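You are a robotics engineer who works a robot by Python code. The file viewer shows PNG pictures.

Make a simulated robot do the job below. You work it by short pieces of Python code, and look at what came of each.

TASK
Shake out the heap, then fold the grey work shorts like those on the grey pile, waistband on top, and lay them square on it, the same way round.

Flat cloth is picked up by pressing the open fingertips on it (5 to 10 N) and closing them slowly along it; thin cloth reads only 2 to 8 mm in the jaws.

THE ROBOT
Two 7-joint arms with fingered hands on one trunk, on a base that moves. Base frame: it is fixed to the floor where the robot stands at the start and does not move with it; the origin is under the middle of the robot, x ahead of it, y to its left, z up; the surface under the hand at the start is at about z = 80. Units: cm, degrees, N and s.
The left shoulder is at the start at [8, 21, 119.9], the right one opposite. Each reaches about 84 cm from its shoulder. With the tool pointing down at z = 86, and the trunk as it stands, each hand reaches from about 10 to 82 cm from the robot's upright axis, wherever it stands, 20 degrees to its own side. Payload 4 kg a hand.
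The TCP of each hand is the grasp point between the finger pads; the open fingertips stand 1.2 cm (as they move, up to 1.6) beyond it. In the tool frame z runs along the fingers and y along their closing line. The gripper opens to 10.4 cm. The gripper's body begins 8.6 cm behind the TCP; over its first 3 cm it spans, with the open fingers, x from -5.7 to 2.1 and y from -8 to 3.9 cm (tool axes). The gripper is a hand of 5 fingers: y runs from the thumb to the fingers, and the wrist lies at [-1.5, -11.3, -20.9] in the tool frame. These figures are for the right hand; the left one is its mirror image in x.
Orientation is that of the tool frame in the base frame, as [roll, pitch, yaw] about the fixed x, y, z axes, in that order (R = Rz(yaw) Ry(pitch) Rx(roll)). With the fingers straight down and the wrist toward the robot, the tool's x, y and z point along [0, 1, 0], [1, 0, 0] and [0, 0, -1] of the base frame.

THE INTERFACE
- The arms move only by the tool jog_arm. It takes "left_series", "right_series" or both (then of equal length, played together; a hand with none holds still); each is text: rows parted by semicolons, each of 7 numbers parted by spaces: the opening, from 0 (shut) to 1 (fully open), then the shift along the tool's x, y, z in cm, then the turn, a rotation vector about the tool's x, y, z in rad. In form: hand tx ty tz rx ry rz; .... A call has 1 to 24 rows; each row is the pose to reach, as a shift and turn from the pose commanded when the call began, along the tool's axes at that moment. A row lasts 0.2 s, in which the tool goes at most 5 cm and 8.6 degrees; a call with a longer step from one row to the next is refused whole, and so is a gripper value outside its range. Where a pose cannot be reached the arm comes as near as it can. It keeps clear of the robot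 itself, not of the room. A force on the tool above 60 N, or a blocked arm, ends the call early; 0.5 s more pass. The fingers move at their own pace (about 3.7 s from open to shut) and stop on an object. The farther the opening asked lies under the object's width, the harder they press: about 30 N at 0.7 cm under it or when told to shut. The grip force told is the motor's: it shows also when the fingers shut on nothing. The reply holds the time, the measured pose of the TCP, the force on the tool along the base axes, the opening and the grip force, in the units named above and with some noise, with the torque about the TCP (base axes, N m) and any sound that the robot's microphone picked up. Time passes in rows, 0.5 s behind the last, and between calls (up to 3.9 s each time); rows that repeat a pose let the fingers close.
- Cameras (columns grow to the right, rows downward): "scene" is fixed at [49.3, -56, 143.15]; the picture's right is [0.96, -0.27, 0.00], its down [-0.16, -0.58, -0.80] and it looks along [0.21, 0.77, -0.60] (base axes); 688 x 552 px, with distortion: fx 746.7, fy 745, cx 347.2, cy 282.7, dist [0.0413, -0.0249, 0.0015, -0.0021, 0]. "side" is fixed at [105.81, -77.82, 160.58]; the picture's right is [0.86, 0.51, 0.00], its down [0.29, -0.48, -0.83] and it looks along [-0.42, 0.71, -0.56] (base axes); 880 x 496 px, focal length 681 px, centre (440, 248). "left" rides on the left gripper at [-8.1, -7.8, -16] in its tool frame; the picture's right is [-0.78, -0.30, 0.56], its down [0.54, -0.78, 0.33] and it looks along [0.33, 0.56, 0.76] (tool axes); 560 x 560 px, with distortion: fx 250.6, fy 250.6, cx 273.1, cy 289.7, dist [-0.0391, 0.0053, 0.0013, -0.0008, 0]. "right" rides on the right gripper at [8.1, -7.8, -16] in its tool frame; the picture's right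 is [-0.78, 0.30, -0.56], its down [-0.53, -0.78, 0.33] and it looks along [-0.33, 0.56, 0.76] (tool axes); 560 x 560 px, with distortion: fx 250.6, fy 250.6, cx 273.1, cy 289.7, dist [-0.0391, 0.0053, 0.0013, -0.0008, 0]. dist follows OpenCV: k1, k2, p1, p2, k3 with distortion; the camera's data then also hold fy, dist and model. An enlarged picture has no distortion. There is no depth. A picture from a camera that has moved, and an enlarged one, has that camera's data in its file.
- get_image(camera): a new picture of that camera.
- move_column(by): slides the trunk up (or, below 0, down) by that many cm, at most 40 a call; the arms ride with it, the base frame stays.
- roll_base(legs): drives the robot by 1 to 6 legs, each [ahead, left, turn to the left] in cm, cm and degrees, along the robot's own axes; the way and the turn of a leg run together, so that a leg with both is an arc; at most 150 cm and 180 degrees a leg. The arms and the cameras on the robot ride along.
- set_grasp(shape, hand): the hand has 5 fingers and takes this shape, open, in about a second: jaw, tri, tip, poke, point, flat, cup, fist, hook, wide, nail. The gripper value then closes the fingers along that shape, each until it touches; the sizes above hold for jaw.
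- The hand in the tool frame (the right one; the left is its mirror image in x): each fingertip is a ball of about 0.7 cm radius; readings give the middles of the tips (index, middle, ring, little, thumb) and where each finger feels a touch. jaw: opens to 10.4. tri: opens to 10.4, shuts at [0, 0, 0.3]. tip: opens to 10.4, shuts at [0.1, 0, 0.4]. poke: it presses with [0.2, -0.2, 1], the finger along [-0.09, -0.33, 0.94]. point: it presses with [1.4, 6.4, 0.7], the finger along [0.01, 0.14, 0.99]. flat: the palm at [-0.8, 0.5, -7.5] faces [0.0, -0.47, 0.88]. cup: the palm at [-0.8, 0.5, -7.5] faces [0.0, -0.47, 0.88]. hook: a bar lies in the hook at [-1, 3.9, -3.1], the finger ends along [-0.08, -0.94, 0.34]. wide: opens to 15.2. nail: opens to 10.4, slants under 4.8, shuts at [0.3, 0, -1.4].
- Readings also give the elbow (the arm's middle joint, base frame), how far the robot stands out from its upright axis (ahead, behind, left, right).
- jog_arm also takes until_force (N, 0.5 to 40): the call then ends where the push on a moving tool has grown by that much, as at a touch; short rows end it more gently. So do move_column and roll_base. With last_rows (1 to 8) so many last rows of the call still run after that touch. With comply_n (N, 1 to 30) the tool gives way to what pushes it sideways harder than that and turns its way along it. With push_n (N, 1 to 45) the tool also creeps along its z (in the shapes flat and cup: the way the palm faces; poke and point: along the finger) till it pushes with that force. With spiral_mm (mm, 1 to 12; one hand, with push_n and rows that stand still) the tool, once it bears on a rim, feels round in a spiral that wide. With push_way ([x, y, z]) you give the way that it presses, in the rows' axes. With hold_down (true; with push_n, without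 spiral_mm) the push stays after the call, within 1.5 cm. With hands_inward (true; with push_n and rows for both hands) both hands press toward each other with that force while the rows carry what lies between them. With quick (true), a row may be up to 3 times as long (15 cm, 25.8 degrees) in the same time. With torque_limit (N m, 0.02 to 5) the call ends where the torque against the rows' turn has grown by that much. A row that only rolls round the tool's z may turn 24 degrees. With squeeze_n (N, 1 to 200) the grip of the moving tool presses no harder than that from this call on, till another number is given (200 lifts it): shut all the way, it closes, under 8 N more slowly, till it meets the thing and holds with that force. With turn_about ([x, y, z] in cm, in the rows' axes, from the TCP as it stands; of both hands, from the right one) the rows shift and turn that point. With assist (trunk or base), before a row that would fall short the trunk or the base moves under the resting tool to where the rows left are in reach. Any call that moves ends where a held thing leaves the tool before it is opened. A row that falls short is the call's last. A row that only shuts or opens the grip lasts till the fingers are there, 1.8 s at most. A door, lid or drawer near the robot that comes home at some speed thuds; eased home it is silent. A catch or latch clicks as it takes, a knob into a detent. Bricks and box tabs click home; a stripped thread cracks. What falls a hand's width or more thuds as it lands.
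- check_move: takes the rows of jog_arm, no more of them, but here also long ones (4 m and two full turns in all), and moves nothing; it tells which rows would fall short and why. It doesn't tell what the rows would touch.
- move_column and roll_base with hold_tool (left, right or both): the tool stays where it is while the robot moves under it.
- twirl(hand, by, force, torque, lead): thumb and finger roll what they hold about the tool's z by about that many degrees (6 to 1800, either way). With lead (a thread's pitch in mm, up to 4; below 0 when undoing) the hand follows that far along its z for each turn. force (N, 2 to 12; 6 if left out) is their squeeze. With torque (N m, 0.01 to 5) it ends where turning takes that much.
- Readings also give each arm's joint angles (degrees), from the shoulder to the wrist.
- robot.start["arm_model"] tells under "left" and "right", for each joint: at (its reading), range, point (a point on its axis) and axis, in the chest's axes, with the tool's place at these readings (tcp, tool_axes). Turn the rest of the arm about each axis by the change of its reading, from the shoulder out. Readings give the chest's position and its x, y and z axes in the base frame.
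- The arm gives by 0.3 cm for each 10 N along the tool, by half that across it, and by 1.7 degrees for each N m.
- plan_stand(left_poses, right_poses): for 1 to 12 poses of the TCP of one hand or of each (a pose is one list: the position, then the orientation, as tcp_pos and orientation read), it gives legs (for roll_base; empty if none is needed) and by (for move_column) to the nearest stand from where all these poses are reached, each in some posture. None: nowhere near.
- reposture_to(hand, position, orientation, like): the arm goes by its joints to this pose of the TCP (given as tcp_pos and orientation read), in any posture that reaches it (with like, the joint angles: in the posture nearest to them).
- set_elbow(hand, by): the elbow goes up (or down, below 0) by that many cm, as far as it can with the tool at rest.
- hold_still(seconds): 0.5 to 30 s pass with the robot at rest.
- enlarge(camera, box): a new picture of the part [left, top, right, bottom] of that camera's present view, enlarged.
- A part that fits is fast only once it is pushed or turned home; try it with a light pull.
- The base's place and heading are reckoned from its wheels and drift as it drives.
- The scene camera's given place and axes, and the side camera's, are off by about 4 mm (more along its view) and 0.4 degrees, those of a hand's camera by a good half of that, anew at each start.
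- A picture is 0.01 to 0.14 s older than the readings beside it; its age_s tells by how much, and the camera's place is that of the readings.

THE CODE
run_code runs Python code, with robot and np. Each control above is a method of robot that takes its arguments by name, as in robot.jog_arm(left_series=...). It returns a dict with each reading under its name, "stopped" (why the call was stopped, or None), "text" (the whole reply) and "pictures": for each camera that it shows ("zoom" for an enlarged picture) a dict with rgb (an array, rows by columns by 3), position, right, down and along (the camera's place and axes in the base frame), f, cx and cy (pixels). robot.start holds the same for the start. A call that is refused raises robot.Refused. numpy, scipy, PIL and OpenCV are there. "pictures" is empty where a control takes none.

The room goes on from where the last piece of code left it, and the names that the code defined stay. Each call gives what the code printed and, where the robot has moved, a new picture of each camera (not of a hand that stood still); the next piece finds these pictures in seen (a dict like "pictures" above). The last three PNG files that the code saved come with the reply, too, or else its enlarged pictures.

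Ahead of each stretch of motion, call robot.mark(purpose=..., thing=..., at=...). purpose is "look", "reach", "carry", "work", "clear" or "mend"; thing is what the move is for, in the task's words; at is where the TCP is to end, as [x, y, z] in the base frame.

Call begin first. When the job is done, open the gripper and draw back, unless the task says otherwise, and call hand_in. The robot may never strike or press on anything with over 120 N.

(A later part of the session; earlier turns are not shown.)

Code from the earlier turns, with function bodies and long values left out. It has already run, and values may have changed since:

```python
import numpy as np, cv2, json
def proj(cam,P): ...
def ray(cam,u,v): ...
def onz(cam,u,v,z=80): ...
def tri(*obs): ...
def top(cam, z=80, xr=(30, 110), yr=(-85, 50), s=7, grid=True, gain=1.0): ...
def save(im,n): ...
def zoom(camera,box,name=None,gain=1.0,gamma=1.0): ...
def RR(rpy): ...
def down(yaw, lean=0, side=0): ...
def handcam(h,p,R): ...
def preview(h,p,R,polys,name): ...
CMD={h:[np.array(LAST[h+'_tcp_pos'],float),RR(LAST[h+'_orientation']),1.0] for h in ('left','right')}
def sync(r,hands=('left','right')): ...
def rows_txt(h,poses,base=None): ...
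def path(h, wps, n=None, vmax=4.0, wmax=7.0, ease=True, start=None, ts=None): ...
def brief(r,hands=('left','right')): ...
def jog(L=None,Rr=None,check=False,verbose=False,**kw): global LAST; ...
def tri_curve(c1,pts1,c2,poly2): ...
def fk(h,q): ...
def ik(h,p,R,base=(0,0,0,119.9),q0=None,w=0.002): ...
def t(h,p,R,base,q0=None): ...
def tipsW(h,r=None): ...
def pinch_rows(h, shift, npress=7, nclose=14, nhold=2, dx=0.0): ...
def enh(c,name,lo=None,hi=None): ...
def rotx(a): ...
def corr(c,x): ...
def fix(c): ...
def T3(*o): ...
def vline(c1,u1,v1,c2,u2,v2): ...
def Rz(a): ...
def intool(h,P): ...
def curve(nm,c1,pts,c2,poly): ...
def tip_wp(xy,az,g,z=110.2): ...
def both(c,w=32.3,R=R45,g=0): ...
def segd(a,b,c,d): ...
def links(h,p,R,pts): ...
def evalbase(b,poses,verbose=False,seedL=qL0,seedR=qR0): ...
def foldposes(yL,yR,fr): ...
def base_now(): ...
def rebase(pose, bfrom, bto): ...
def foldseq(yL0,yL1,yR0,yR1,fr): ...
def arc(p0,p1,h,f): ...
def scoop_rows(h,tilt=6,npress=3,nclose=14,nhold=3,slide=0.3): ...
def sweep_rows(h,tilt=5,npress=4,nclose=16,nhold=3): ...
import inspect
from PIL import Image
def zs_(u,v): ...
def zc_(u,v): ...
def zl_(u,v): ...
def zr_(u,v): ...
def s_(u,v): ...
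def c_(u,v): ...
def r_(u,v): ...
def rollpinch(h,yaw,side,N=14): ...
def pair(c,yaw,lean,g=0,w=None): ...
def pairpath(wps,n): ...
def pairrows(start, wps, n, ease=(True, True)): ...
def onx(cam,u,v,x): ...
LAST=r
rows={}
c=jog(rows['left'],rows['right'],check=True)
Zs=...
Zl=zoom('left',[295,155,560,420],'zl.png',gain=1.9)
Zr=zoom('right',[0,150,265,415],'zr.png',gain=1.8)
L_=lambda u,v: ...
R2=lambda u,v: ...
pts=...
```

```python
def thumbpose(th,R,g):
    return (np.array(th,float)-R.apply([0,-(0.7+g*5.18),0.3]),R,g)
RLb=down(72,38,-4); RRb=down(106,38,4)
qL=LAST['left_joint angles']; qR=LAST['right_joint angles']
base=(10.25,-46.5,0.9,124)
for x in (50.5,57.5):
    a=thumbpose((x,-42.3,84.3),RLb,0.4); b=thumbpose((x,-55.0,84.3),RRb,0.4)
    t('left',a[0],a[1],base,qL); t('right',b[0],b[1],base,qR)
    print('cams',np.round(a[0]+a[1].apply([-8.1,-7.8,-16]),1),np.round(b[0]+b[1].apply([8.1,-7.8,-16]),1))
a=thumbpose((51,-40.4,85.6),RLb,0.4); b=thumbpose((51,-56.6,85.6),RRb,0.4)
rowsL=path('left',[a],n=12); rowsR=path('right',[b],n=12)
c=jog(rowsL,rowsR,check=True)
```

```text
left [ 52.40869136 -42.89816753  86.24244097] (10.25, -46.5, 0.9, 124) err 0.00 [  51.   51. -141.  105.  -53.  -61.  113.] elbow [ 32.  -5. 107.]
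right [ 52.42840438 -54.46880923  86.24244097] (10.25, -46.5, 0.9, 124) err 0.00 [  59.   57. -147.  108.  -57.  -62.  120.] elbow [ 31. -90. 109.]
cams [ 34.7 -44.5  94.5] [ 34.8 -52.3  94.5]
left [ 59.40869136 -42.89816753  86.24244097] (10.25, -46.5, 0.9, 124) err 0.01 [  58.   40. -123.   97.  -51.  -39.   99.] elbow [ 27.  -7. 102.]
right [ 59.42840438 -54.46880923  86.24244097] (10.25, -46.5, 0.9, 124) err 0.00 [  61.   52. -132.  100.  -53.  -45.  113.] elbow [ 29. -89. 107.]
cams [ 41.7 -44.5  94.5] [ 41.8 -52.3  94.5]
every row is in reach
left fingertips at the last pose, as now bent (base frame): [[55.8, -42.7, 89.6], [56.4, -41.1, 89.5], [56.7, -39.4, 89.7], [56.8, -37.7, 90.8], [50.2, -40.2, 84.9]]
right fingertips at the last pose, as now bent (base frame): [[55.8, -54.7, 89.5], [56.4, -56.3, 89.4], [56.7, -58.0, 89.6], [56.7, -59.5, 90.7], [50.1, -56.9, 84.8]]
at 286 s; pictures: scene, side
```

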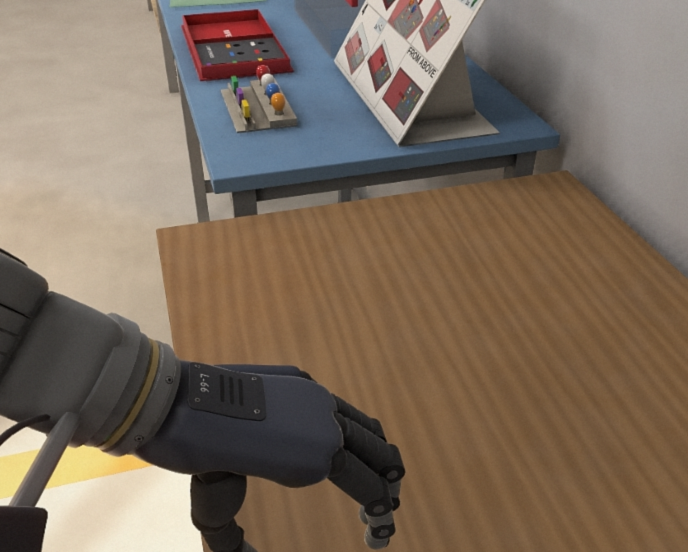

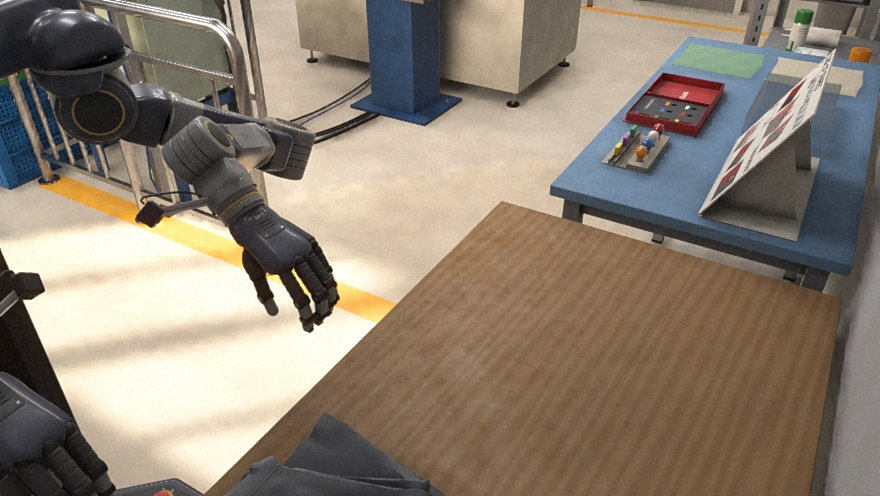

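```python
RLb=down(73,33,-4); RRb=down(105,33,4)
a=thumbpose((51.5,-41.8,85.3),RLb,0.38); b=thumbpose((51.5,-55.2,85.3),RRb,0.38)
robot.mark(purpose="reach",thing="waistband of the grey work shorts on the pile",at=[round(float(x),1) for x in b[0]])
rowsL=path('left',[a],n=12); rowsR=path('right',[b],n=12)
c=jog(rowsL,rowsR,check=True)
if 'every row is in reach' in c['text']:
    r=jog(rowsL,rowsR)
    Zl=zoom('left',[250,130,560,440],'zl.png',gain=1.9)
    Zr=zoom('right',[0,130,310,440],'zr.png',gain=1.8)
    for n in ('zl.png','zr.png'):
        Image.open(n).resize((1120,1120),Image.LANCZOS).save(n)
```

```text
every row is in reach
left fingertips at the last pose, as now bent (base frame): [[56.5, -44.1, 88.8], [57.1, -42.5, 88.7], [57.5, -40.8, 88.9], [57.6, -39.1, 90.0], [50.5, -41.6, 84.6]]
right fingertips at the last pose, as now bent (base frame): [[56.6, -53.3, 88.7], [57.1, -54.9, 88.6], [57.5, -56.6, 88.8], [57.4, -58.2, 89.9], [50.5, -55.6, 84.6]]
t 289.1 stopped: stopped in row 10 (right hand): the arm was blocked (forearm on something outside); the commanded pose is now the measured one
  left [54.1, -38.4, 92.29] [154.0, 2.5, 75.3] F [0.6, 1.5, 1.3] gap 3.36 grip 9.1 q [74.7, 40.4, -123.6, 120.8, -17.3, -51.8, 61.8]
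  right [53.74, -55.56, 92.57] [153.1, -3.3, 103.9] F [-0.2, -2.4, -1.3] gap 3.66 grip 3.2 q [78.1, 44.5, -127.7, 122.9, -21.0, -52.1, 68.8]
at 289 s; hardest press of base, trunk or arm so far: 75 N; pictures: scene, right, left, side, zl.png, zr.png
```

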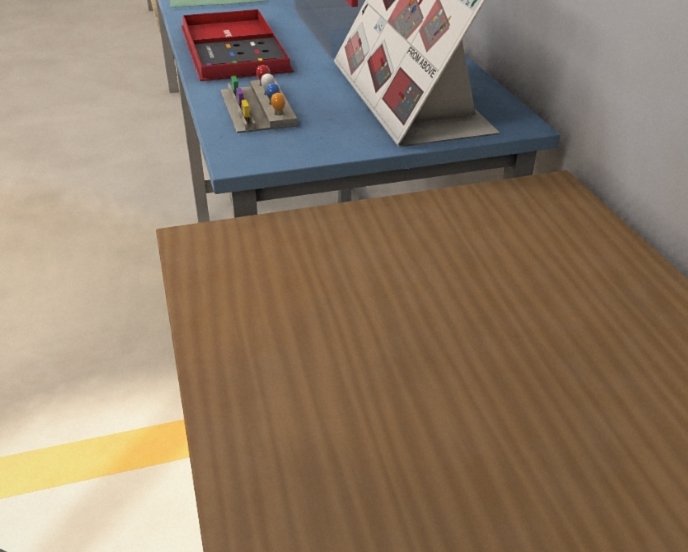

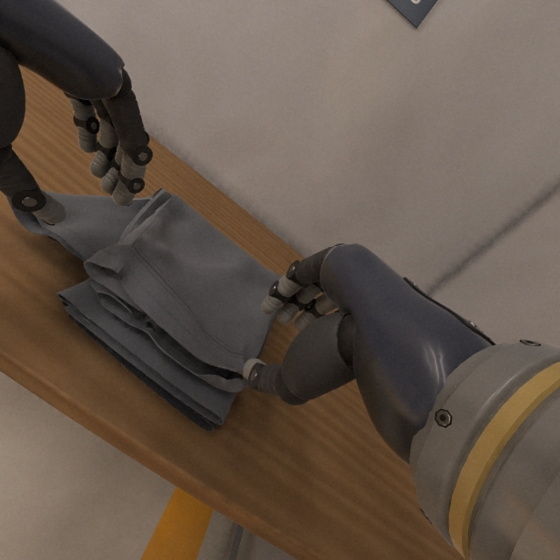

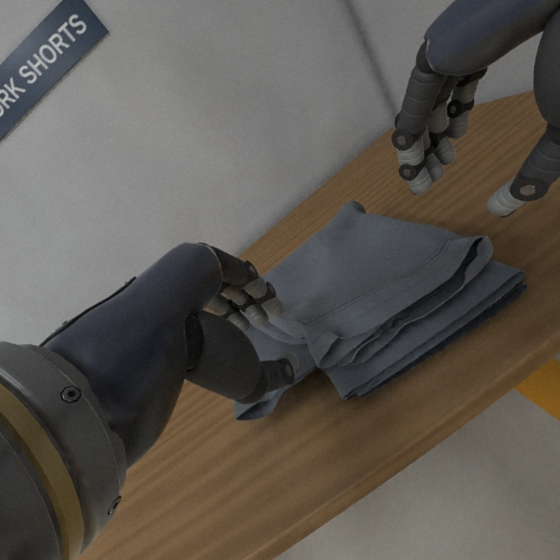

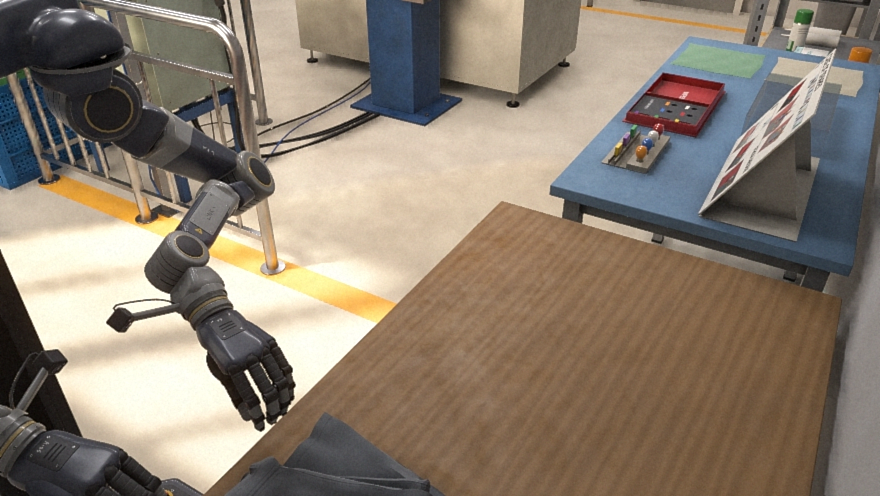

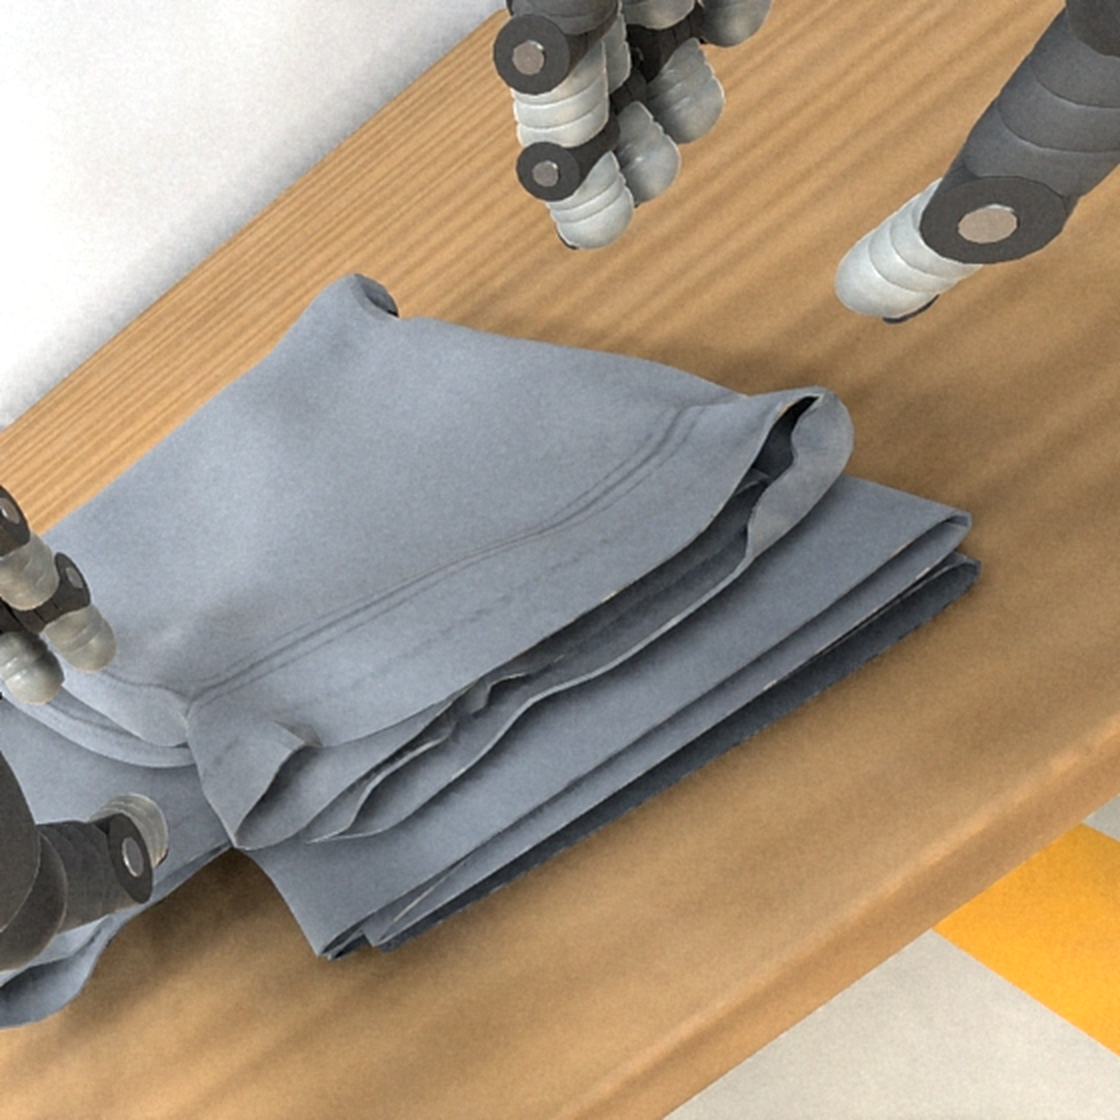

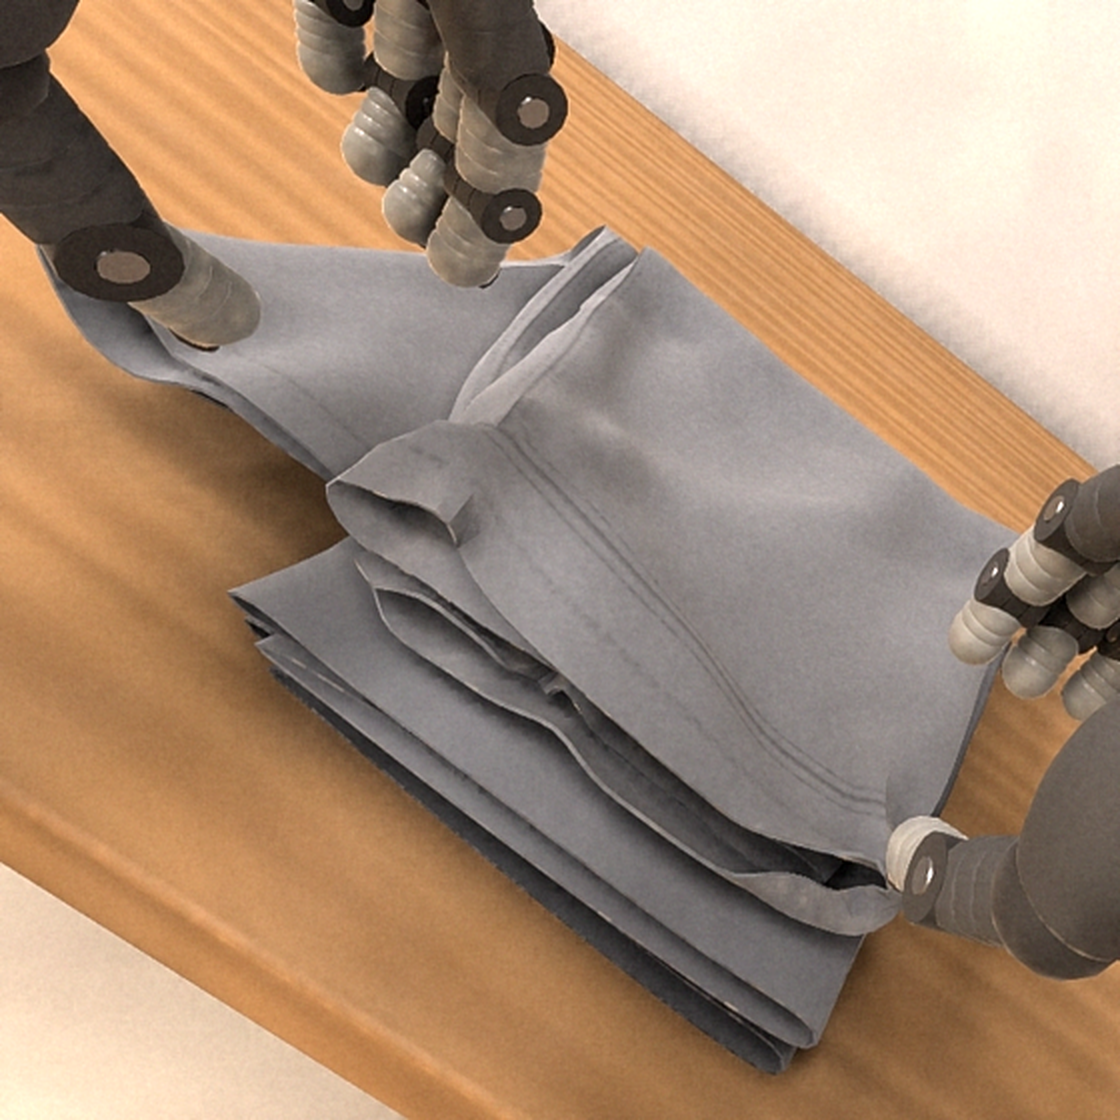

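```python
print(r['text'])
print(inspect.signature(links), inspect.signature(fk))
base=(10.25,-46.5,0.9,124)
q=LAST['right_joint angles']
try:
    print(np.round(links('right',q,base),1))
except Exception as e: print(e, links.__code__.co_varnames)
for x in rowsR: 
    q_,e_,pts_=ik('right',x[0],x[1],base,q); print(np.round(x[0],1),np.round(q_),np.round(pts_[3],1),np.round(pts_[4],1),np.round(pts_[5],1))
```

```text
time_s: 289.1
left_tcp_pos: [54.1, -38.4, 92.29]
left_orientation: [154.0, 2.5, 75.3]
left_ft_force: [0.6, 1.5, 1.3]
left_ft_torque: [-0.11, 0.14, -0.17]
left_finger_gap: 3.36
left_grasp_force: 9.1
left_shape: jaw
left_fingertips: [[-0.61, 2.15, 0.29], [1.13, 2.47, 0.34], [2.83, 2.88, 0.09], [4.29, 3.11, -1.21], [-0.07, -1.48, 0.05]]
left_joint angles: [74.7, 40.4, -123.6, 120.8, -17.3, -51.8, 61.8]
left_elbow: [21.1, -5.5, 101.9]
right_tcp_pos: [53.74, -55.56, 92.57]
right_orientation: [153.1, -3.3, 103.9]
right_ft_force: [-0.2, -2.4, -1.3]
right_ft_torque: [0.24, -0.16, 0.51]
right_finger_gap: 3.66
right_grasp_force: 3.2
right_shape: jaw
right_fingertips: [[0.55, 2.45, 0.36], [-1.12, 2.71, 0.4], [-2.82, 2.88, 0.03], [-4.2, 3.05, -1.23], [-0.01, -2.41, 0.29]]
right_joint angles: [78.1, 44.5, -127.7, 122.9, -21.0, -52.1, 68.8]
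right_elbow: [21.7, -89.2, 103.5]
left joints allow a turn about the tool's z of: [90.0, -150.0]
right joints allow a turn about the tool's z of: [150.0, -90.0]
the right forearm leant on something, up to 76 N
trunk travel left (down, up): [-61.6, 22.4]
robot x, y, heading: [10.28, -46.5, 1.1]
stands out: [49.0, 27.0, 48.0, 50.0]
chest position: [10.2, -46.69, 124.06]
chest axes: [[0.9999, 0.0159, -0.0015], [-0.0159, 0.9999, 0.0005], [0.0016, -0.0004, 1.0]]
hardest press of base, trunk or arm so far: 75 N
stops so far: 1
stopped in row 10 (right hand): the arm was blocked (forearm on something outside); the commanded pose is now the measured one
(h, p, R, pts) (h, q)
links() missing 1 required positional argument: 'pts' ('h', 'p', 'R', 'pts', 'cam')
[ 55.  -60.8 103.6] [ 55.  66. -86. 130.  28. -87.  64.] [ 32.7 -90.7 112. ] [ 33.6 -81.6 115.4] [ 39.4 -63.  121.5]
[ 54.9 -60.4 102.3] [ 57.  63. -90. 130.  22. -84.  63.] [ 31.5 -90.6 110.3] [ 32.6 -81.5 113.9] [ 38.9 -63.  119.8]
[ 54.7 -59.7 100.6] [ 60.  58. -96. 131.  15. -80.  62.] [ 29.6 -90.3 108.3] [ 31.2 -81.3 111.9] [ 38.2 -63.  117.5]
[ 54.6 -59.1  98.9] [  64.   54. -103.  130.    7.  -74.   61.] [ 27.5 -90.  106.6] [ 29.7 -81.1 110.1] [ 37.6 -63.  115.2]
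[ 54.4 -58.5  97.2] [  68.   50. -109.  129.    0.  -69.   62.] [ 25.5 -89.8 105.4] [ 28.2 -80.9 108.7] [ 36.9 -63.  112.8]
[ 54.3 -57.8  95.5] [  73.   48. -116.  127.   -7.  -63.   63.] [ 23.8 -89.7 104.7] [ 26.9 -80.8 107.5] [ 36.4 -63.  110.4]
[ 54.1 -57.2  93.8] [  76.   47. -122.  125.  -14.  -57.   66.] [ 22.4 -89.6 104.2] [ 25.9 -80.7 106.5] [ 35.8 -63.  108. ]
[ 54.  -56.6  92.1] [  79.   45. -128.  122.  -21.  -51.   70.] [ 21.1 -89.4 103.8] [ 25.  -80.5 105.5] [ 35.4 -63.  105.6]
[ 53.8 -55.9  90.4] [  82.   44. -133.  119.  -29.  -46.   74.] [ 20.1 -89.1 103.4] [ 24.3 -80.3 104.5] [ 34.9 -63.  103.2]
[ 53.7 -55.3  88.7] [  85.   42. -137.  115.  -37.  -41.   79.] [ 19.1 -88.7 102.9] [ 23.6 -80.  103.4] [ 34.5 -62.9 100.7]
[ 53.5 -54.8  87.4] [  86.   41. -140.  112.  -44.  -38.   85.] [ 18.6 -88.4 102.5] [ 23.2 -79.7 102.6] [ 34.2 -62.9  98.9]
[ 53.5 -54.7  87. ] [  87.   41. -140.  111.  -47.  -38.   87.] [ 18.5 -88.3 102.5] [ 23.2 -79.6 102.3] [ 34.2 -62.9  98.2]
at 289 s; hardest press of base, trunk or arm so far: 75 N; pictures: none, as the robot has not moved
```

```python
sync(r)
L_=lambda u,v:(Zl,u/2,v/2); R2=lambda u,v:(Zr,u/2,v/2)
pts={'pile L':[L_(326,955),R2(229,593)],'pile R':[L_(970,517),R2(813,1043)],'l1 corner':[L_(335,837),R2(378,592)],'l1 bump':[L_(530,700),R2(550,720)],
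'outer corner':[L_(240,848),R2(328,487)],'kink':[L_(305,743),R2(452,522)],'l1 curl':[L_(748,555),R2(735,878)],'ctr top':[L_(820,392),R2(885,880)],'l2 kink':[L_(487,685),R2(555,683)],'seamL':[L_(190,705),R2(488,428)]}
for k,o in pts.items(): print(k,T3(*o))
for by in (-46.5,-36,-32,-28):
    base=(10.3,by,1.1,124); print('base y',by)
    for x in (51.5,56.5):
        a=thumbpose((x,-43,83.6),down(73,28,-4),0.38); b=thumbpose((x,-55.2,83.6),down(103,28,4),0.38)
        t('left',a[0],a[1],base,LAST['left_joint angles']); t('right',b[0],b[1],base,LAST['right_joint angles'])
```

```text
pile L (array([ 53.53, -38.76,  82.32]), [0.09, 0.09])
pile R (array([ 52.76, -57.98,  82.16]), [0.02, 0.02])
l1 corner (array([ 55.81, -40.88,  82.95]), [0.02, 0.02])
l1 bump (array([ 54.27, -47.14,  84.56]), [0.06, 0.06])
outer corner (array([ 55.73, -38.68,  85.08]), [0.07, 0.07])
kink (array([ 55.84, -41.94,  86.58]), [0.06, 0.06])
l1 curl (array([ 54.04, -53.55,  84.16]), [0.02, 0.02])
ctr top (array([ 54.34, -56.61,  86.92]), [0.05, 0.05])
l2 kink (array([ 54.9 , -46.6 ,  85.14]), [0.0, 0.0])
seamL (array([ 59.32, -39.94,  87.12]), [0.04, 0.04])
base y -46.5
left [ 53.62486803 -43.62775422  85.11697695] (10.3, -46.5, 1.1, 124) err 0.00 [  74.   31. -131.  106.  -34.  -41.   71.] elbow [20. -9. 99.]
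right [ 53.66348188 -54.72199826  85.11697695] (10.3, -46.5, 1.1, 124) err 0.00 [  84.   40. -138.  110.  -38.  -41.   81.] elbow [ 20. -88. 102.]
left [ 58.62486803 -43.62775422  85.11697695] (10.3, -46.5, 1.1, 124) err 0.00 [  62.   29. -115.   99.  -26.  -37.   65.] elbow [ 23. -11.  98.]
right [ 58.66348188 -54.72199826  85.11697695] (10.3, -46.5, 1.1, 124) err 0.00 [  75.   37. -124.  103.  -29.  -37.   74.] elbow [ 22. -86. 101.]
base y -36
left [ 53.62486803 -43.62775422  85.11697695] (10.3, -36, 1.1, 124) err 0.00 [  71.    3. -123.   95.  -42.  -41.   54.] elbow [ 17. -12.  94.]
right [ 53.66348188 -54.72199826  85.11697695] (10.3, -36, 1.1, 124) err 0.00 [ 103.   50. -137.  110.  -32.  -19.   76.] elbow [ 12. -80. 106.]
left [ 58.62486803 -43.62775422  85.11697695] (10.3, -36, 1.1, 124) err 0.00 [ 23.  33. -97.  89. -29. -53.  80.] elbow [32. -6. 99.]
right [ 58.66348188 -54.72199826  85.11697695] (10.3, -36, 1.1, 124) err 0.00 [  90.   49. -127.  103.  -23.  -20.   74.] elbow [ 17. -80. 105.]
base y -32
left [ 53.62486803 -43.62775422  85.11697695] (10.3, -32, 1.1, 124) err 0.00 [  79.   -7. -129.   90.  -47.  -40.   51.] elbow [ 16. -13.  94.]
right [ 53.66348188 -54.72199826  85.11697695] (10.3, -32, 1.1, 124) err 0.00 [ 107.   53. -134.  108.  -27.  -11.   73.] elbow [ 10. -76. 107.]
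left [ 58.62486803 -43.62775422  85.11697695] (10.3, -32, 1.1, 124) err 0.00 [  94.  -14. -132.   83.  -40.  -32.   37.] elbow [ 17. -17.  95.]
right [ 58.66348188 -54.72199826  85.11697695] (10.3, -32, 1.1, 124) err 0.00 [  93.   53. -126.  101.  -21.  -13.   74.] elbow [ 16. -77. 107.]
base y -28
left [ 53.62486803 -43.62775422  85.11697695] (10.3, -28, 1.1, 124) err 0.00 [  85.  -14. -135.   83.  -53.  -39.   53.] elbow [ 16. -13.  95.]
right [ 53.66348188 -54.72199826  85.11697695] (10.3, -28, 1.1, 124) err 0.02 [ 107.   58. -132.  105.  -44.   -5.   95.] elbow [ 10. -74. 109.]
left [ 58.62486803 -43.62775422  85.11697695] (10.3, -28, 1.1, 124) err 0.00 [  97.  -20. -136.   76.  -49.  -33.   43.] elbow [ 17. -16.  95.]
right [ 58.66348188 -54.72199826  85.11697695] (10.3, -28, 1.1, 124) err 0.00 [  96.   57. -124.   98.  -18.   -6.   73.] elbow [ 15. -74. 108.]
at 289 s; hardest press of base, trunk or arm so far: 75 N; pictures: none, as the robot has not moved
```

```python
for base in ((10.3,-37.5,1.1,124),(10.3,-37.5,1.1,114),(7,-37.5,1.1,114),(10.3,-35,-8,114)):
  for lean in (20,28):
    print('base',base,'lean',lean)
    for x in (52,56.5):
        a=thumbpose((x,-43,83.6),down(70,lean,-6),0.38); b=thumbpose((x,-55.2,83.6),down(100,lean,6),0.38)
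        for h,P_ in (('left',a),('right',b)):
            q_,e_,pts_=ik(h,P_[0],P_[1],base,[60,45,-100,115,10,-55,50]); print('  ',h,x,round(e_,2),np.round(q_),'elbow',np.round(pts_[3]))
    print('   cams',np.round(a[0]+a[1].apply([-8.1,-7.8,-16]),1),np.round(b[0]+b[1].apply([8.1,-7.8,-16]),1))
```

```text
base (10.3, -37.5, 1.1, 124) lean 20
   left 52 0.0 [  36.   26. -100.   97.  -18.  -51.   61.] elbow [27. -7. 97.]
   right 52 0.0 [  96.   47. -130.  111.   -6.  -30.   57.] elbow [ 15. -81. 105.]
   left 56.5 0.0 [ 27.  34. -93.  91. -11. -48.  64.] elbow [32. -7. 99.]
   right 56.5 0.0 [  85.   45. -119.  104.    2.  -30.   52.] elbow [ 19. -80. 104.]
   cams [ 44.3 -45.3  97.9] [ 44.9 -50.8  97.9]
base (10.3, -37.5, 1.1, 124) lean 28
   left 52 0.0 [  49.   20. -110.   97.  -33.  -43.   66.] elbow [23. -7. 96.]
   right 52 0.0 [ 107.   44. -137.  110.  -25.  -20.   65.] elbow [ 11. -79. 103.]
   left 56.5 0.0 [ 35.  25. -96.  91. -27. -41.  66.] elbow [27. -7. 97.]
   right 56.5 0.0 [  97.   39. -125.  104.  -10.  -21.   52.] elbow [ 15. -78. 101.]
   cams [ 42.5 -44.7  96.3] [ 43.  -51.1  96.3]
base (10.3, -37.5, 1.1, 114) lean 20
   left 52 0.0 [ 25.  41. -91. 110.  -3. -69.  62.] elbow [34. -6. 91.]
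   right 52 0.0 [  89.   56. -116.  126.   12.  -44.   51.] elbow [ 17. -84.  98.]
   left 56.5 0.0 [ 23.  47. -87. 103.   3. -63.  62.] elbow [37. -6. 93.]
   right 56.5 0.0 [  80.   54. -107.  118.   19.  -45.   47.] elbow [ 21. -83.  97.]
   cams [ 44.3 -45.3  97.9] [ 44.9 -50.8  97.9]
base (10.3, -37.5, 1.1, 114) lean 28
   left 52 0.0 [ 33.  31. -97. 112. -18. -62.  61.] elbow [30. -6. 89.]
   right 52 0.0 [  99.   53. -125.  126.   -2.  -34.   55.] elbow [ 13. -82.  97.]
   left 56.5 0.0 [ 28.  39. -91. 105. -11. -57.  63.] elbow [33. -5. 91.]
   right 56.5 0.0 [  88.   50. -114.  119.    5.  -36.   51.] elbow [ 18. -82.  96.]
   cams [ 42.5 -44.7  96.3] [ 43.  -51.1  96.3]
base (7, -37.5, 1.1, 114) lean 20
   left 52 0.0 [ 23.  45. -88. 105.   2. -65.  62.] elbow [33. -6. 93.]
   right 52 0.0 [  83.   54. -109.  120.   17.  -45.   48.] elbow [ 17. -83.  97.]
   left 56.5 0.0 [ 21.  51. -85.  97.   7. -59.  62.] elbow [35. -6. 95.]
   right 56.5 0.0 [  74.   54. -101.  112.   22.  -44.   45.] elbow [ 21. -82.  97.]
   cams [ 44.3 -45.3  97.9] [ 44.9 -50.8  97.9]
base (7, -37.5, 1.1, 114) lean 28
   left 52 0.0 [ 29.  37. -92. 107. -13. -59.  62.] elbow [29. -6. 90.]
   right 52 0.0 [  91.   51. -117.  121.    3.  -35.   52.] elbow [ 13. -82.  96.]
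   left 56.5 0.0 [ 25.  44. -88.  99.  -7. -54.  64.] elbow [32. -6. 92.]
   right 56.5 0.0 [  81.   50. -107.  113.   10.  -36.   48.] elbow [ 17. -82.  95.]
   cams [ 42.5 -44.7  96.3] [ 43.  -51.1  96.3]
base (10.3, -35, -8, 114) lean 20
   left 52 0.0 [ 32.  37. -93. 113.  -8. -74.  64.] elbow [37. -6. 90.]
   right 52 0.0 [  76.   56. -109.  119.   20.  -42.   45.] elbow [ 16. -82.  98.]
   left 56.5 0.0 [ 30.  43. -89. 107.  -2. -68.  64.] elbow [39. -6. 92.]
   right 56.5 0.0 [  67.   56. -101.  111.   25.  -42.   42.] elbow [ 20. -81.  97.]
   cams [ 44.3 -45.3  97.9] [ 44.9 -50.8  97.9]
base (10.3, -35, -8, 114) lean 28
   left 52 0.0 [  41.   28. -101.  114.  -23.  -66.   62.] elbow [32. -6. 88.]
   right 52 0.0 [  84.   52. -116.  120.    7.  -33.   49.] elbow [ 12. -81.  96.]
   left 56.5 0.0 [ 36.  35. -93. 108. -16. -62.  64.] elbow [35. -5. 90.]
   right 56.5 0.0 [  74.   52. -107.  112.   13.  -33.   46.] elbow [ 17. -81.  96.]
   cams [ 42.5 -44.7  96.3] [ 43.  -51.1  96.3]
at 289 s; hardest press of base, trunk or arm so far: 75 N; pictures: none, as the robot has not moved
```

```python
camo=handcam('left',np.array([56.66,29.03,84.92]),RR([162.1,0.1,20.1]))
print({k:(np.round(v,2) if k!='rgb' else None) for k,v in camo.items() if k!='model'})
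for n,uv in (('pillar corner',(497,182)),('pillar base far',(560,160)),('pillar/wall',(485,168)),('wall foot',(412,195)),('line near',(403,232)),('line near2',(560,172)),('line far',(402,212))):
    print(n,np.round(onz(camo,*uv,0),1))
# vertical edge of the pillar
p=onz(camo,497,182,0)
for z in (0,50,100): print(z,np.round(proj(camo,np.array([p[0],p[1],z]))))
Hr=robot.get_image(camera='right')['pictures']['right']
save(top(Hr,z=0,xr=(0,90),yr=(-130,-50),s=6,gain=1.6),'t.png')
```

```text
{'position': array([44.88, 37.88, 97.66]), 'right': array([-0.77, -0.16, -0.62]), 'down': array([ 0.28,  0.78, -0.56]), 'along': array([ 0.57, -0.6 , -0.55]), 'f': np.float64(250.6), 'cx': np.float64(273.1), 'cy': np.float64(289.7), 'fy': np.float64(250.6), 'dist': array([-0.04,  0.01,  0.  , -0.  ,  0.  ]), 'age_s': np.float64(0.08), 'rgb': None}
pillar corner [ 15.3 -84.7   0. ]
pillar base far [ -5.4 -82.4   0. ]
pillar/wall [ 15.7 -98.6   0. ]
wall foot [  49.3 -103.3    0. ]
line near [ 58.5 -75.7   0. ]
line near2 [ -2.5 -75.4   0. ]
line far [ 56.5 -92.1   0. ]
0 [497. 182.]
50 [479.  69.]
100 [ 444. -148.]
at 289 s; hardest press of base, trunk or arm so far: 75 N; pictures: t.png
```

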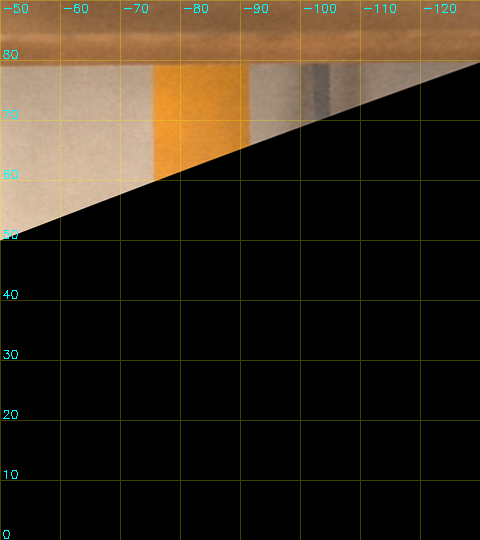

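```python
base=(10.28,-46.5,1.1,124)
RLb=down(82,38,0)
a=thumbpose((51.6,-47.2,83.5),RLb,0.5)
rowsR=path('right',[(np.array([57.5,-57,96.5]),down(100,18,2),0.5),(np.array([58,-61,104.]),down(92,10,0),0.6)],n=10)
q=LAST['right_joint angles']
for x in rowsR:
    q,e_,pts_=ik('right',x[0],x[1],base,q); print(np.round(x[0],1),np.round(q),np.round(pts_[3],1))
rowsL=[tuple(CMD['left'])]*3+path('left',[(np.array([52.8,-44.5,89.5]),down(79,34,0),0.5),a],n=13)
rowsR+=[rowsR[-1]]*(len(rowsL)-len(rowsR))
q=LAST['left_joint angles']
for x in rowsL[3::2]:
    q,e_,pts_=ik('left',x[0],x[1],base,q); print('L',np.round(x[0],1),np.round(q),np.round(pts_[3],1),np.round(pts_[5],1),np.round(x[0]+x[1].apply([-8.1,-7.8,-16]),1))
c=jog(rowsL,rowsR,check=True)
```

```text
[ 54.1 -55.6  92.8] [  77.   45. -125.  123.  -18.  -53.   68.] [ 22.3 -89.1 103.7]
[ 55.3 -55.9  93.7] [  71.   47. -118.  122.  -10.  -56.   65.] [ 24.3 -89.1 104.1]
[ 56.7 -56.4  94.9] [  65.   49. -110.  122.   -1.  -61.   62.] [ 26.8 -89.  105.1]
[ 57.4 -56.9  96.3] [  61.   53. -103.  122.    7.  -65.   60.] [ 28.9 -89.1 106.2]
[ 57.7 -57.5  97.6] [ 58.  55. -98. 122.  12. -70.  59.] [ 30.2 -89.1 107. ]
[ 57.8 -58.2  99.1] [ 56.  57. -94. 123.  17. -75.  59.] [ 31.4 -89.1 108. ]
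[ 57.9 -59.1 100.7] [ 54.  60. -89. 123.  22. -79.  59.] [ 32.4 -89.2 109. ]
[ 58.  -60.  102.3] [ 52.  63. -84. 123.  27. -83.  59.] [ 33.4 -89.3 110.2]
[ 58.  -60.7 103.6] [ 51.  65. -81. 123.  31. -87.  58.] [ 34.1 -89.4 111.1]
[ 58. -61. 104.] [ 51.  66. -80. 123.  32. -88.  58.] [ 34.3 -89.4 111.4]
L [ 54.  -38.7  92.2] [  74.   39. -123.  120.  -18.  -52.   62.] [ 21.2  -5.8 101.4] [ 35.7 -31.8 105.9] [ 38.4 -42.5 103.4]
L [ 53.4 -40.6  91.7] [  73.   34. -128.  119.  -28.  -55.   65.] [ 20.8  -7.6 100. ] [ 34.4 -34.  104.6] [ 37.4 -44.7 102.2]
L [ 52.9 -42.5  90.8] [  73.   30. -131.  115.  -38.  -56.   69.] [20.7 -9.5 98.7] [ 33.3 -36.4 102.8] [ 36.7 -47.1 100.6]
L [ 52.8 -44.2  89.7] [  71.   26. -134.  111.  -46.  -57.   74.] [ 20.6 -11.2  97.7] [ 32.5 -38.6 100.9] [ 36.2 -49.1  98.8]
L [ 53.  -45.7  88.4] [  70.   22. -134.  106.  -53.  -58.   78.] [ 20.4 -13.   96.8] [ 32.2 -40.5  98.9] [ 36.2 -51.   96.9]
L [ 53.6 -47.   86.7] [  68.   18. -133.  100.  -60.  -57.   83.] [ 20.  -14.8  96. ] [ 32.4 -42.2  96.5] [ 36.7 -52.6  94.7]
L [ 54.  -47.5  85.8] [  68.   16. -132.   96.  -63.  -56.   85.] [ 19.7 -15.9  95.6] [ 32.6 -43.   95.3] [ 37.  -53.3  93.6]
every row is in reach
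left fingertips at the last pose, as now bent (base frame): [[56.3, -48.4, 87.2], [56.4, -46.7, 87.1], [56.5, -45.0, 87.5], [56.1, -43.5, 88.6], [52.2, -47.3, 84.0]]
right fingertips at the last pose, as now bent (base frame): [[60.8, -60.3, 104.1], [60.9, -62.0, 104.1], [60.9, -63.7, 104.4], [60.9, -65.2, 105.7], [55.3, -61.1, 103.2]]
at 289 s; hardest press of base, trunk or arm so far: 75 N; pictures: scene, side
```

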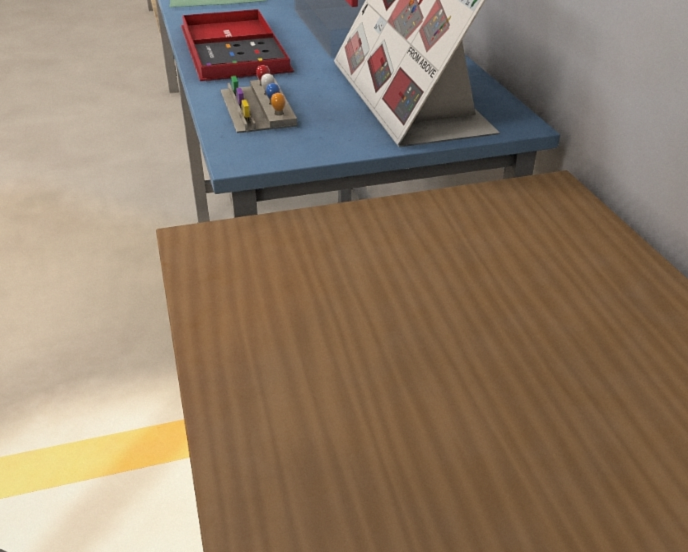

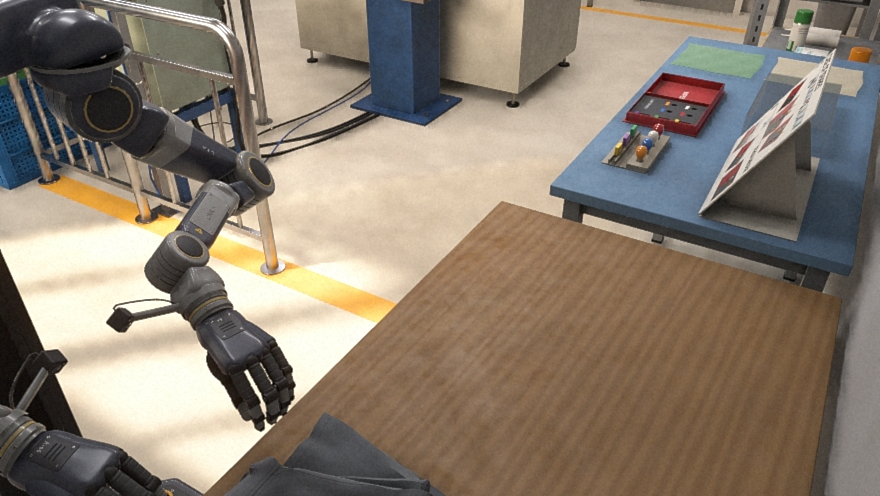

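```python
robot.mark(purpose="mend",thing="waistband of the grey work shorts on the pile",at=[round(float(x),1) for x in a[0]])
r=jog(rowsL,rowsR)
print(r['right_elbow'],r['left_elbow'],[l for l in r['text'].split('\n') if 'leant' in l or 'hardest' in l]); print(tipsW('left'))
Zl=zoom('left',[170,230,450,510],'zl.png',gain=1.9)
Zr=zoom('right',[0,170,280,450],'zr.png',gain=1.8)
for n in ('zl.png','zr.png'):
    Image.open(n).resize((1120,1120),Image.LANCZOS).save(n)
```

```text
t 293.8 stopped: None
  left [53.98, -47.5, 85.81] [141.9, 0.1, 81.7] F [1.4, 2.3, 0.1] gap 5.13 grip 0.2 q [62.6, 19.2, -130.5, 97.3, -61.3, -58.7, 87.3]
  right [58.03, -60.99, 104.04] [170.1, 0.0, 91.9] F [-1.2, -0.2, -2.4] gap 6.18 grip 0.1 q [49.5, 62.4, -77.3, 122.9, 30.2, -90.3, 55.8]
[34.3, -88.6, 109.8] [21.3, -14.9, 96.2] ['hardest press of base, trunk or arm so far: 75 N']
[[ 56.70893692 -48.48123577  87.51841436]
 [ 56.90616765 -46.80218774  87.47844266]
 [ 57.04120617 -45.14368088  87.83735714]
 [ 56.65077912 -43.50838456  88.87151026]
 [ 51.45326834 -47.10512442  83.51252303]]
at 294 s; hardest press of base, trunk or arm so far: 75 N; pictures: scene, right, left, side, zl.png, zr.png
```

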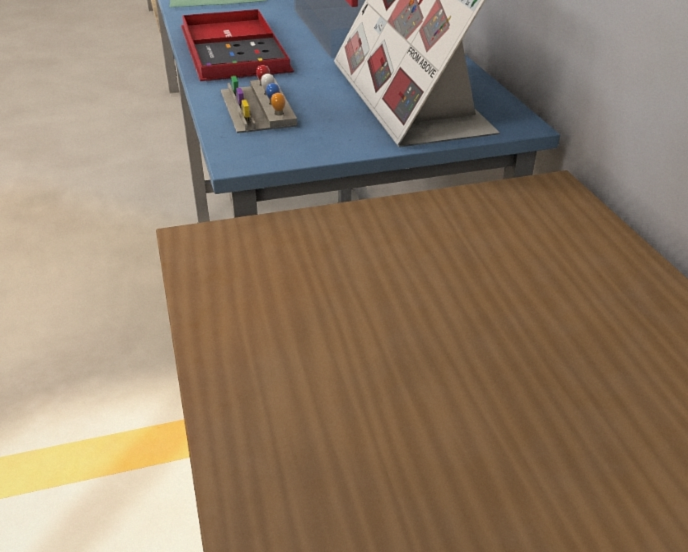

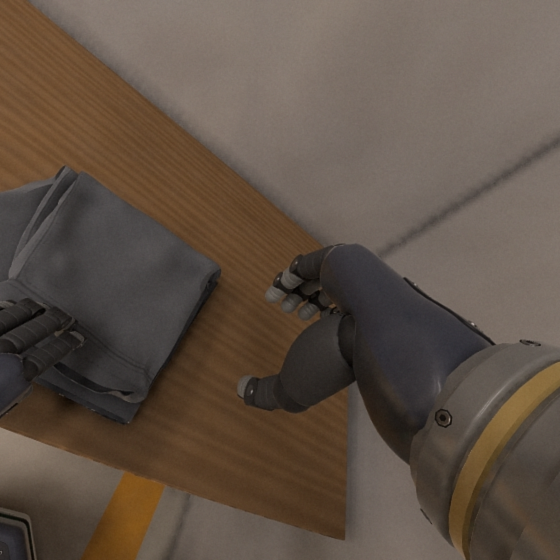

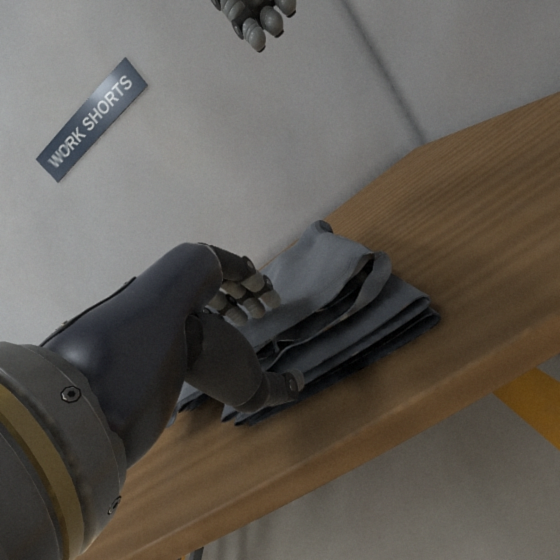

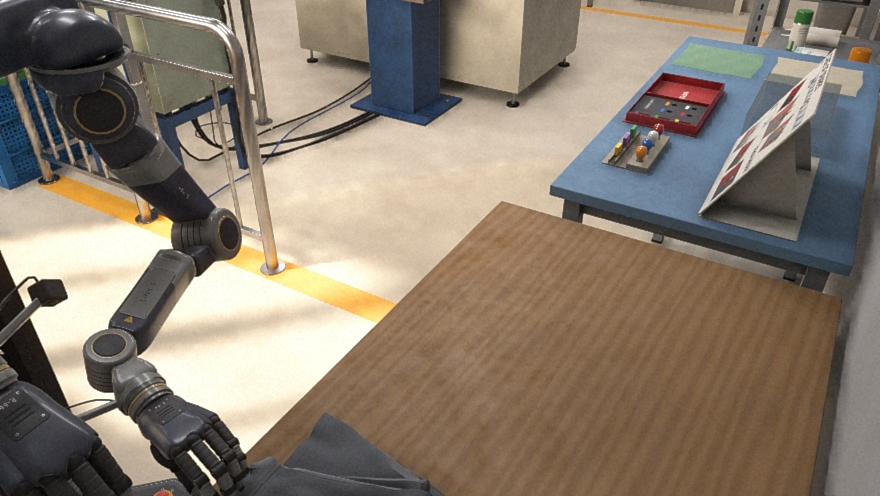

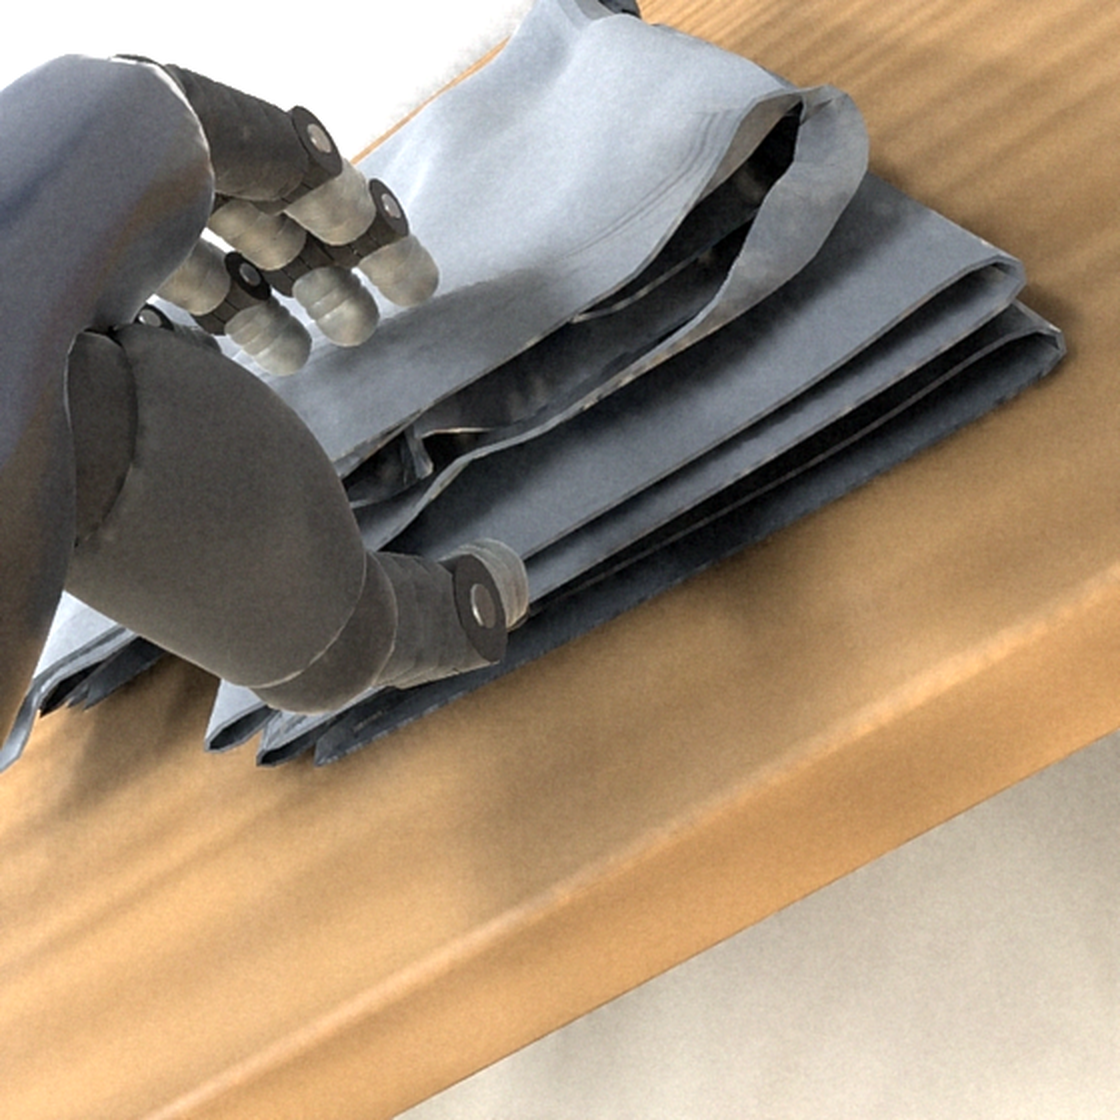

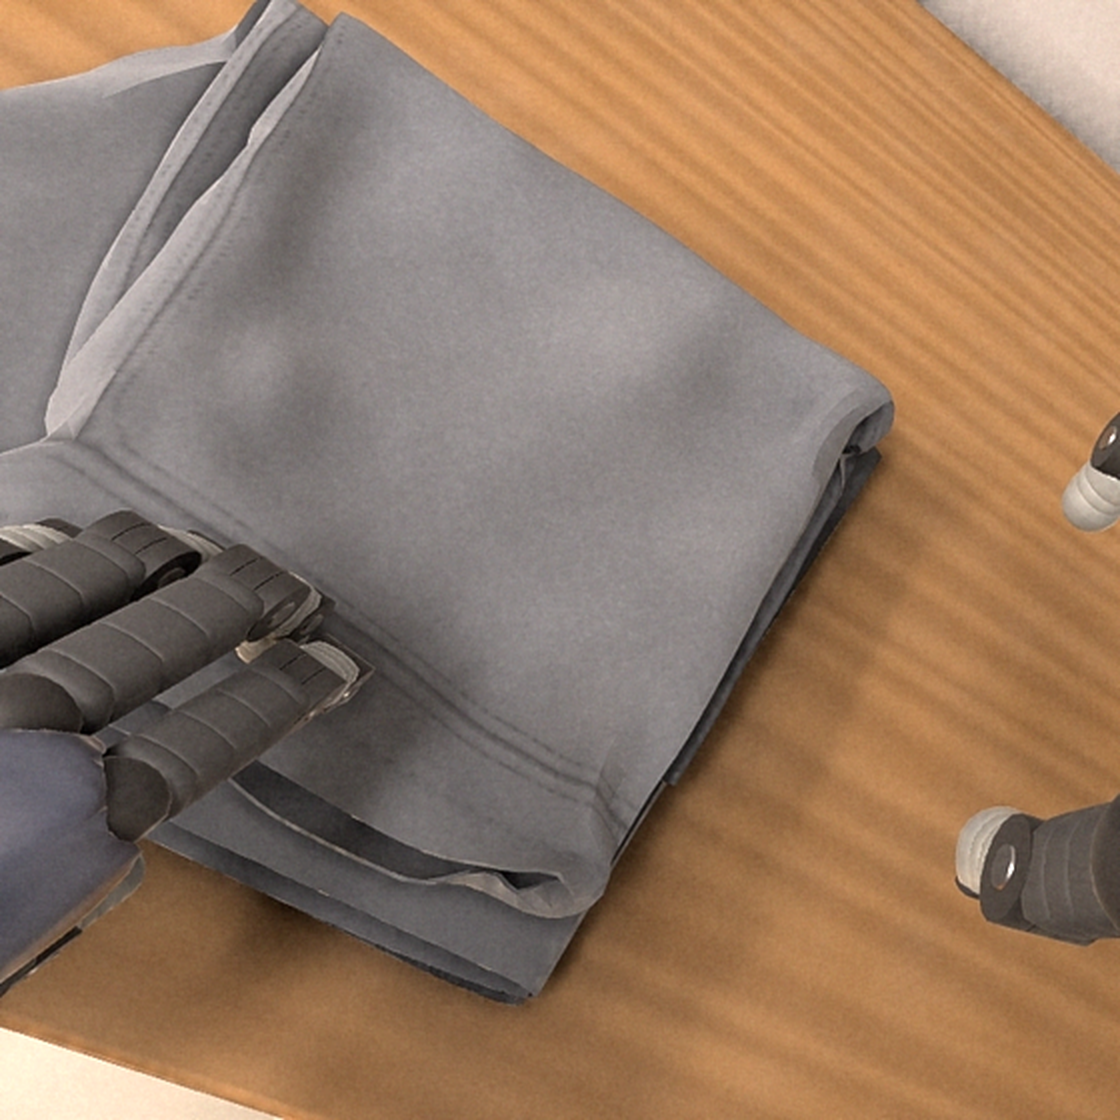

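```python
for P_ in ([54.27,-47.14,84.56],[54.9,-46.6,85.14],[53.53,-38.76,82.32],[52.76,-57.98,82.16],[53.2,-47.2,82.3],[55.7,-47.0,83.3],[55.7,-47,82.4]):
    print(P_,np.round(2*proj(Zl,np.array(P_))))
print('pile edge',[np.round(onx(Zl,u/2,v/2,53.15),2) for u,v in ((530,555),(600,517),(700,460),(800,395))])
print('l1 edge',[np.round(onx(Zl,u/2,v/2,54.3),2) for u,v in ((385,540),(425,505),(465,458),(530,435),(600,395),(680,335))])
print('l4 edge',[np.round(onx(Zl,u/2,v/2,55),2) for u,v in ((350,468),(420,412),(500,365),(570,322))])
```

```text
[54.27, -47.14, 84.56] [446. 456.]
[54.9, -46.6, 85.14] [408. 435.]
[53.53, -38.76, 82.32] [209. 746.]
[52.76, -57.98, 82.16] [1023.  262.]
[53.2, -47.2, 82.3] [519. 559.]
[55.7, -47.0, 83.3] [473. 463.]
[55.7, -47, 82.4] [497. 490.]
pile edge [array([ 53.15, -47.46,  82.28]), array([ 53.15, -49.07,  82.15]), array([ 53.15, -51.32,  82.02]), array([ 53.15, -53.57,  82.04])]
l1 edge [array([ 54.3 , -44.85,  83.71]), array([ 54.3 , -46.06,  83.87]), array([ 54.3 , -47.41,  84.26]), array([ 54.3 , -48.78,  83.86]), array([ 54.3 , -50.43,  83.73]), array([ 54.3 , -52.42,  83.85])]
l4 edge [array([ 55.  , -45.08,  85.22]), array([ 55.  , -47.1 ,  85.36]), array([ 55.  , -49.08,  85.2 ]), array([ 55.  , -50.78,  85.1 ])]
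at 294 s; hardest press of base, trunk or arm so far: 75 N; pictures: none, as the robot has not moved
```

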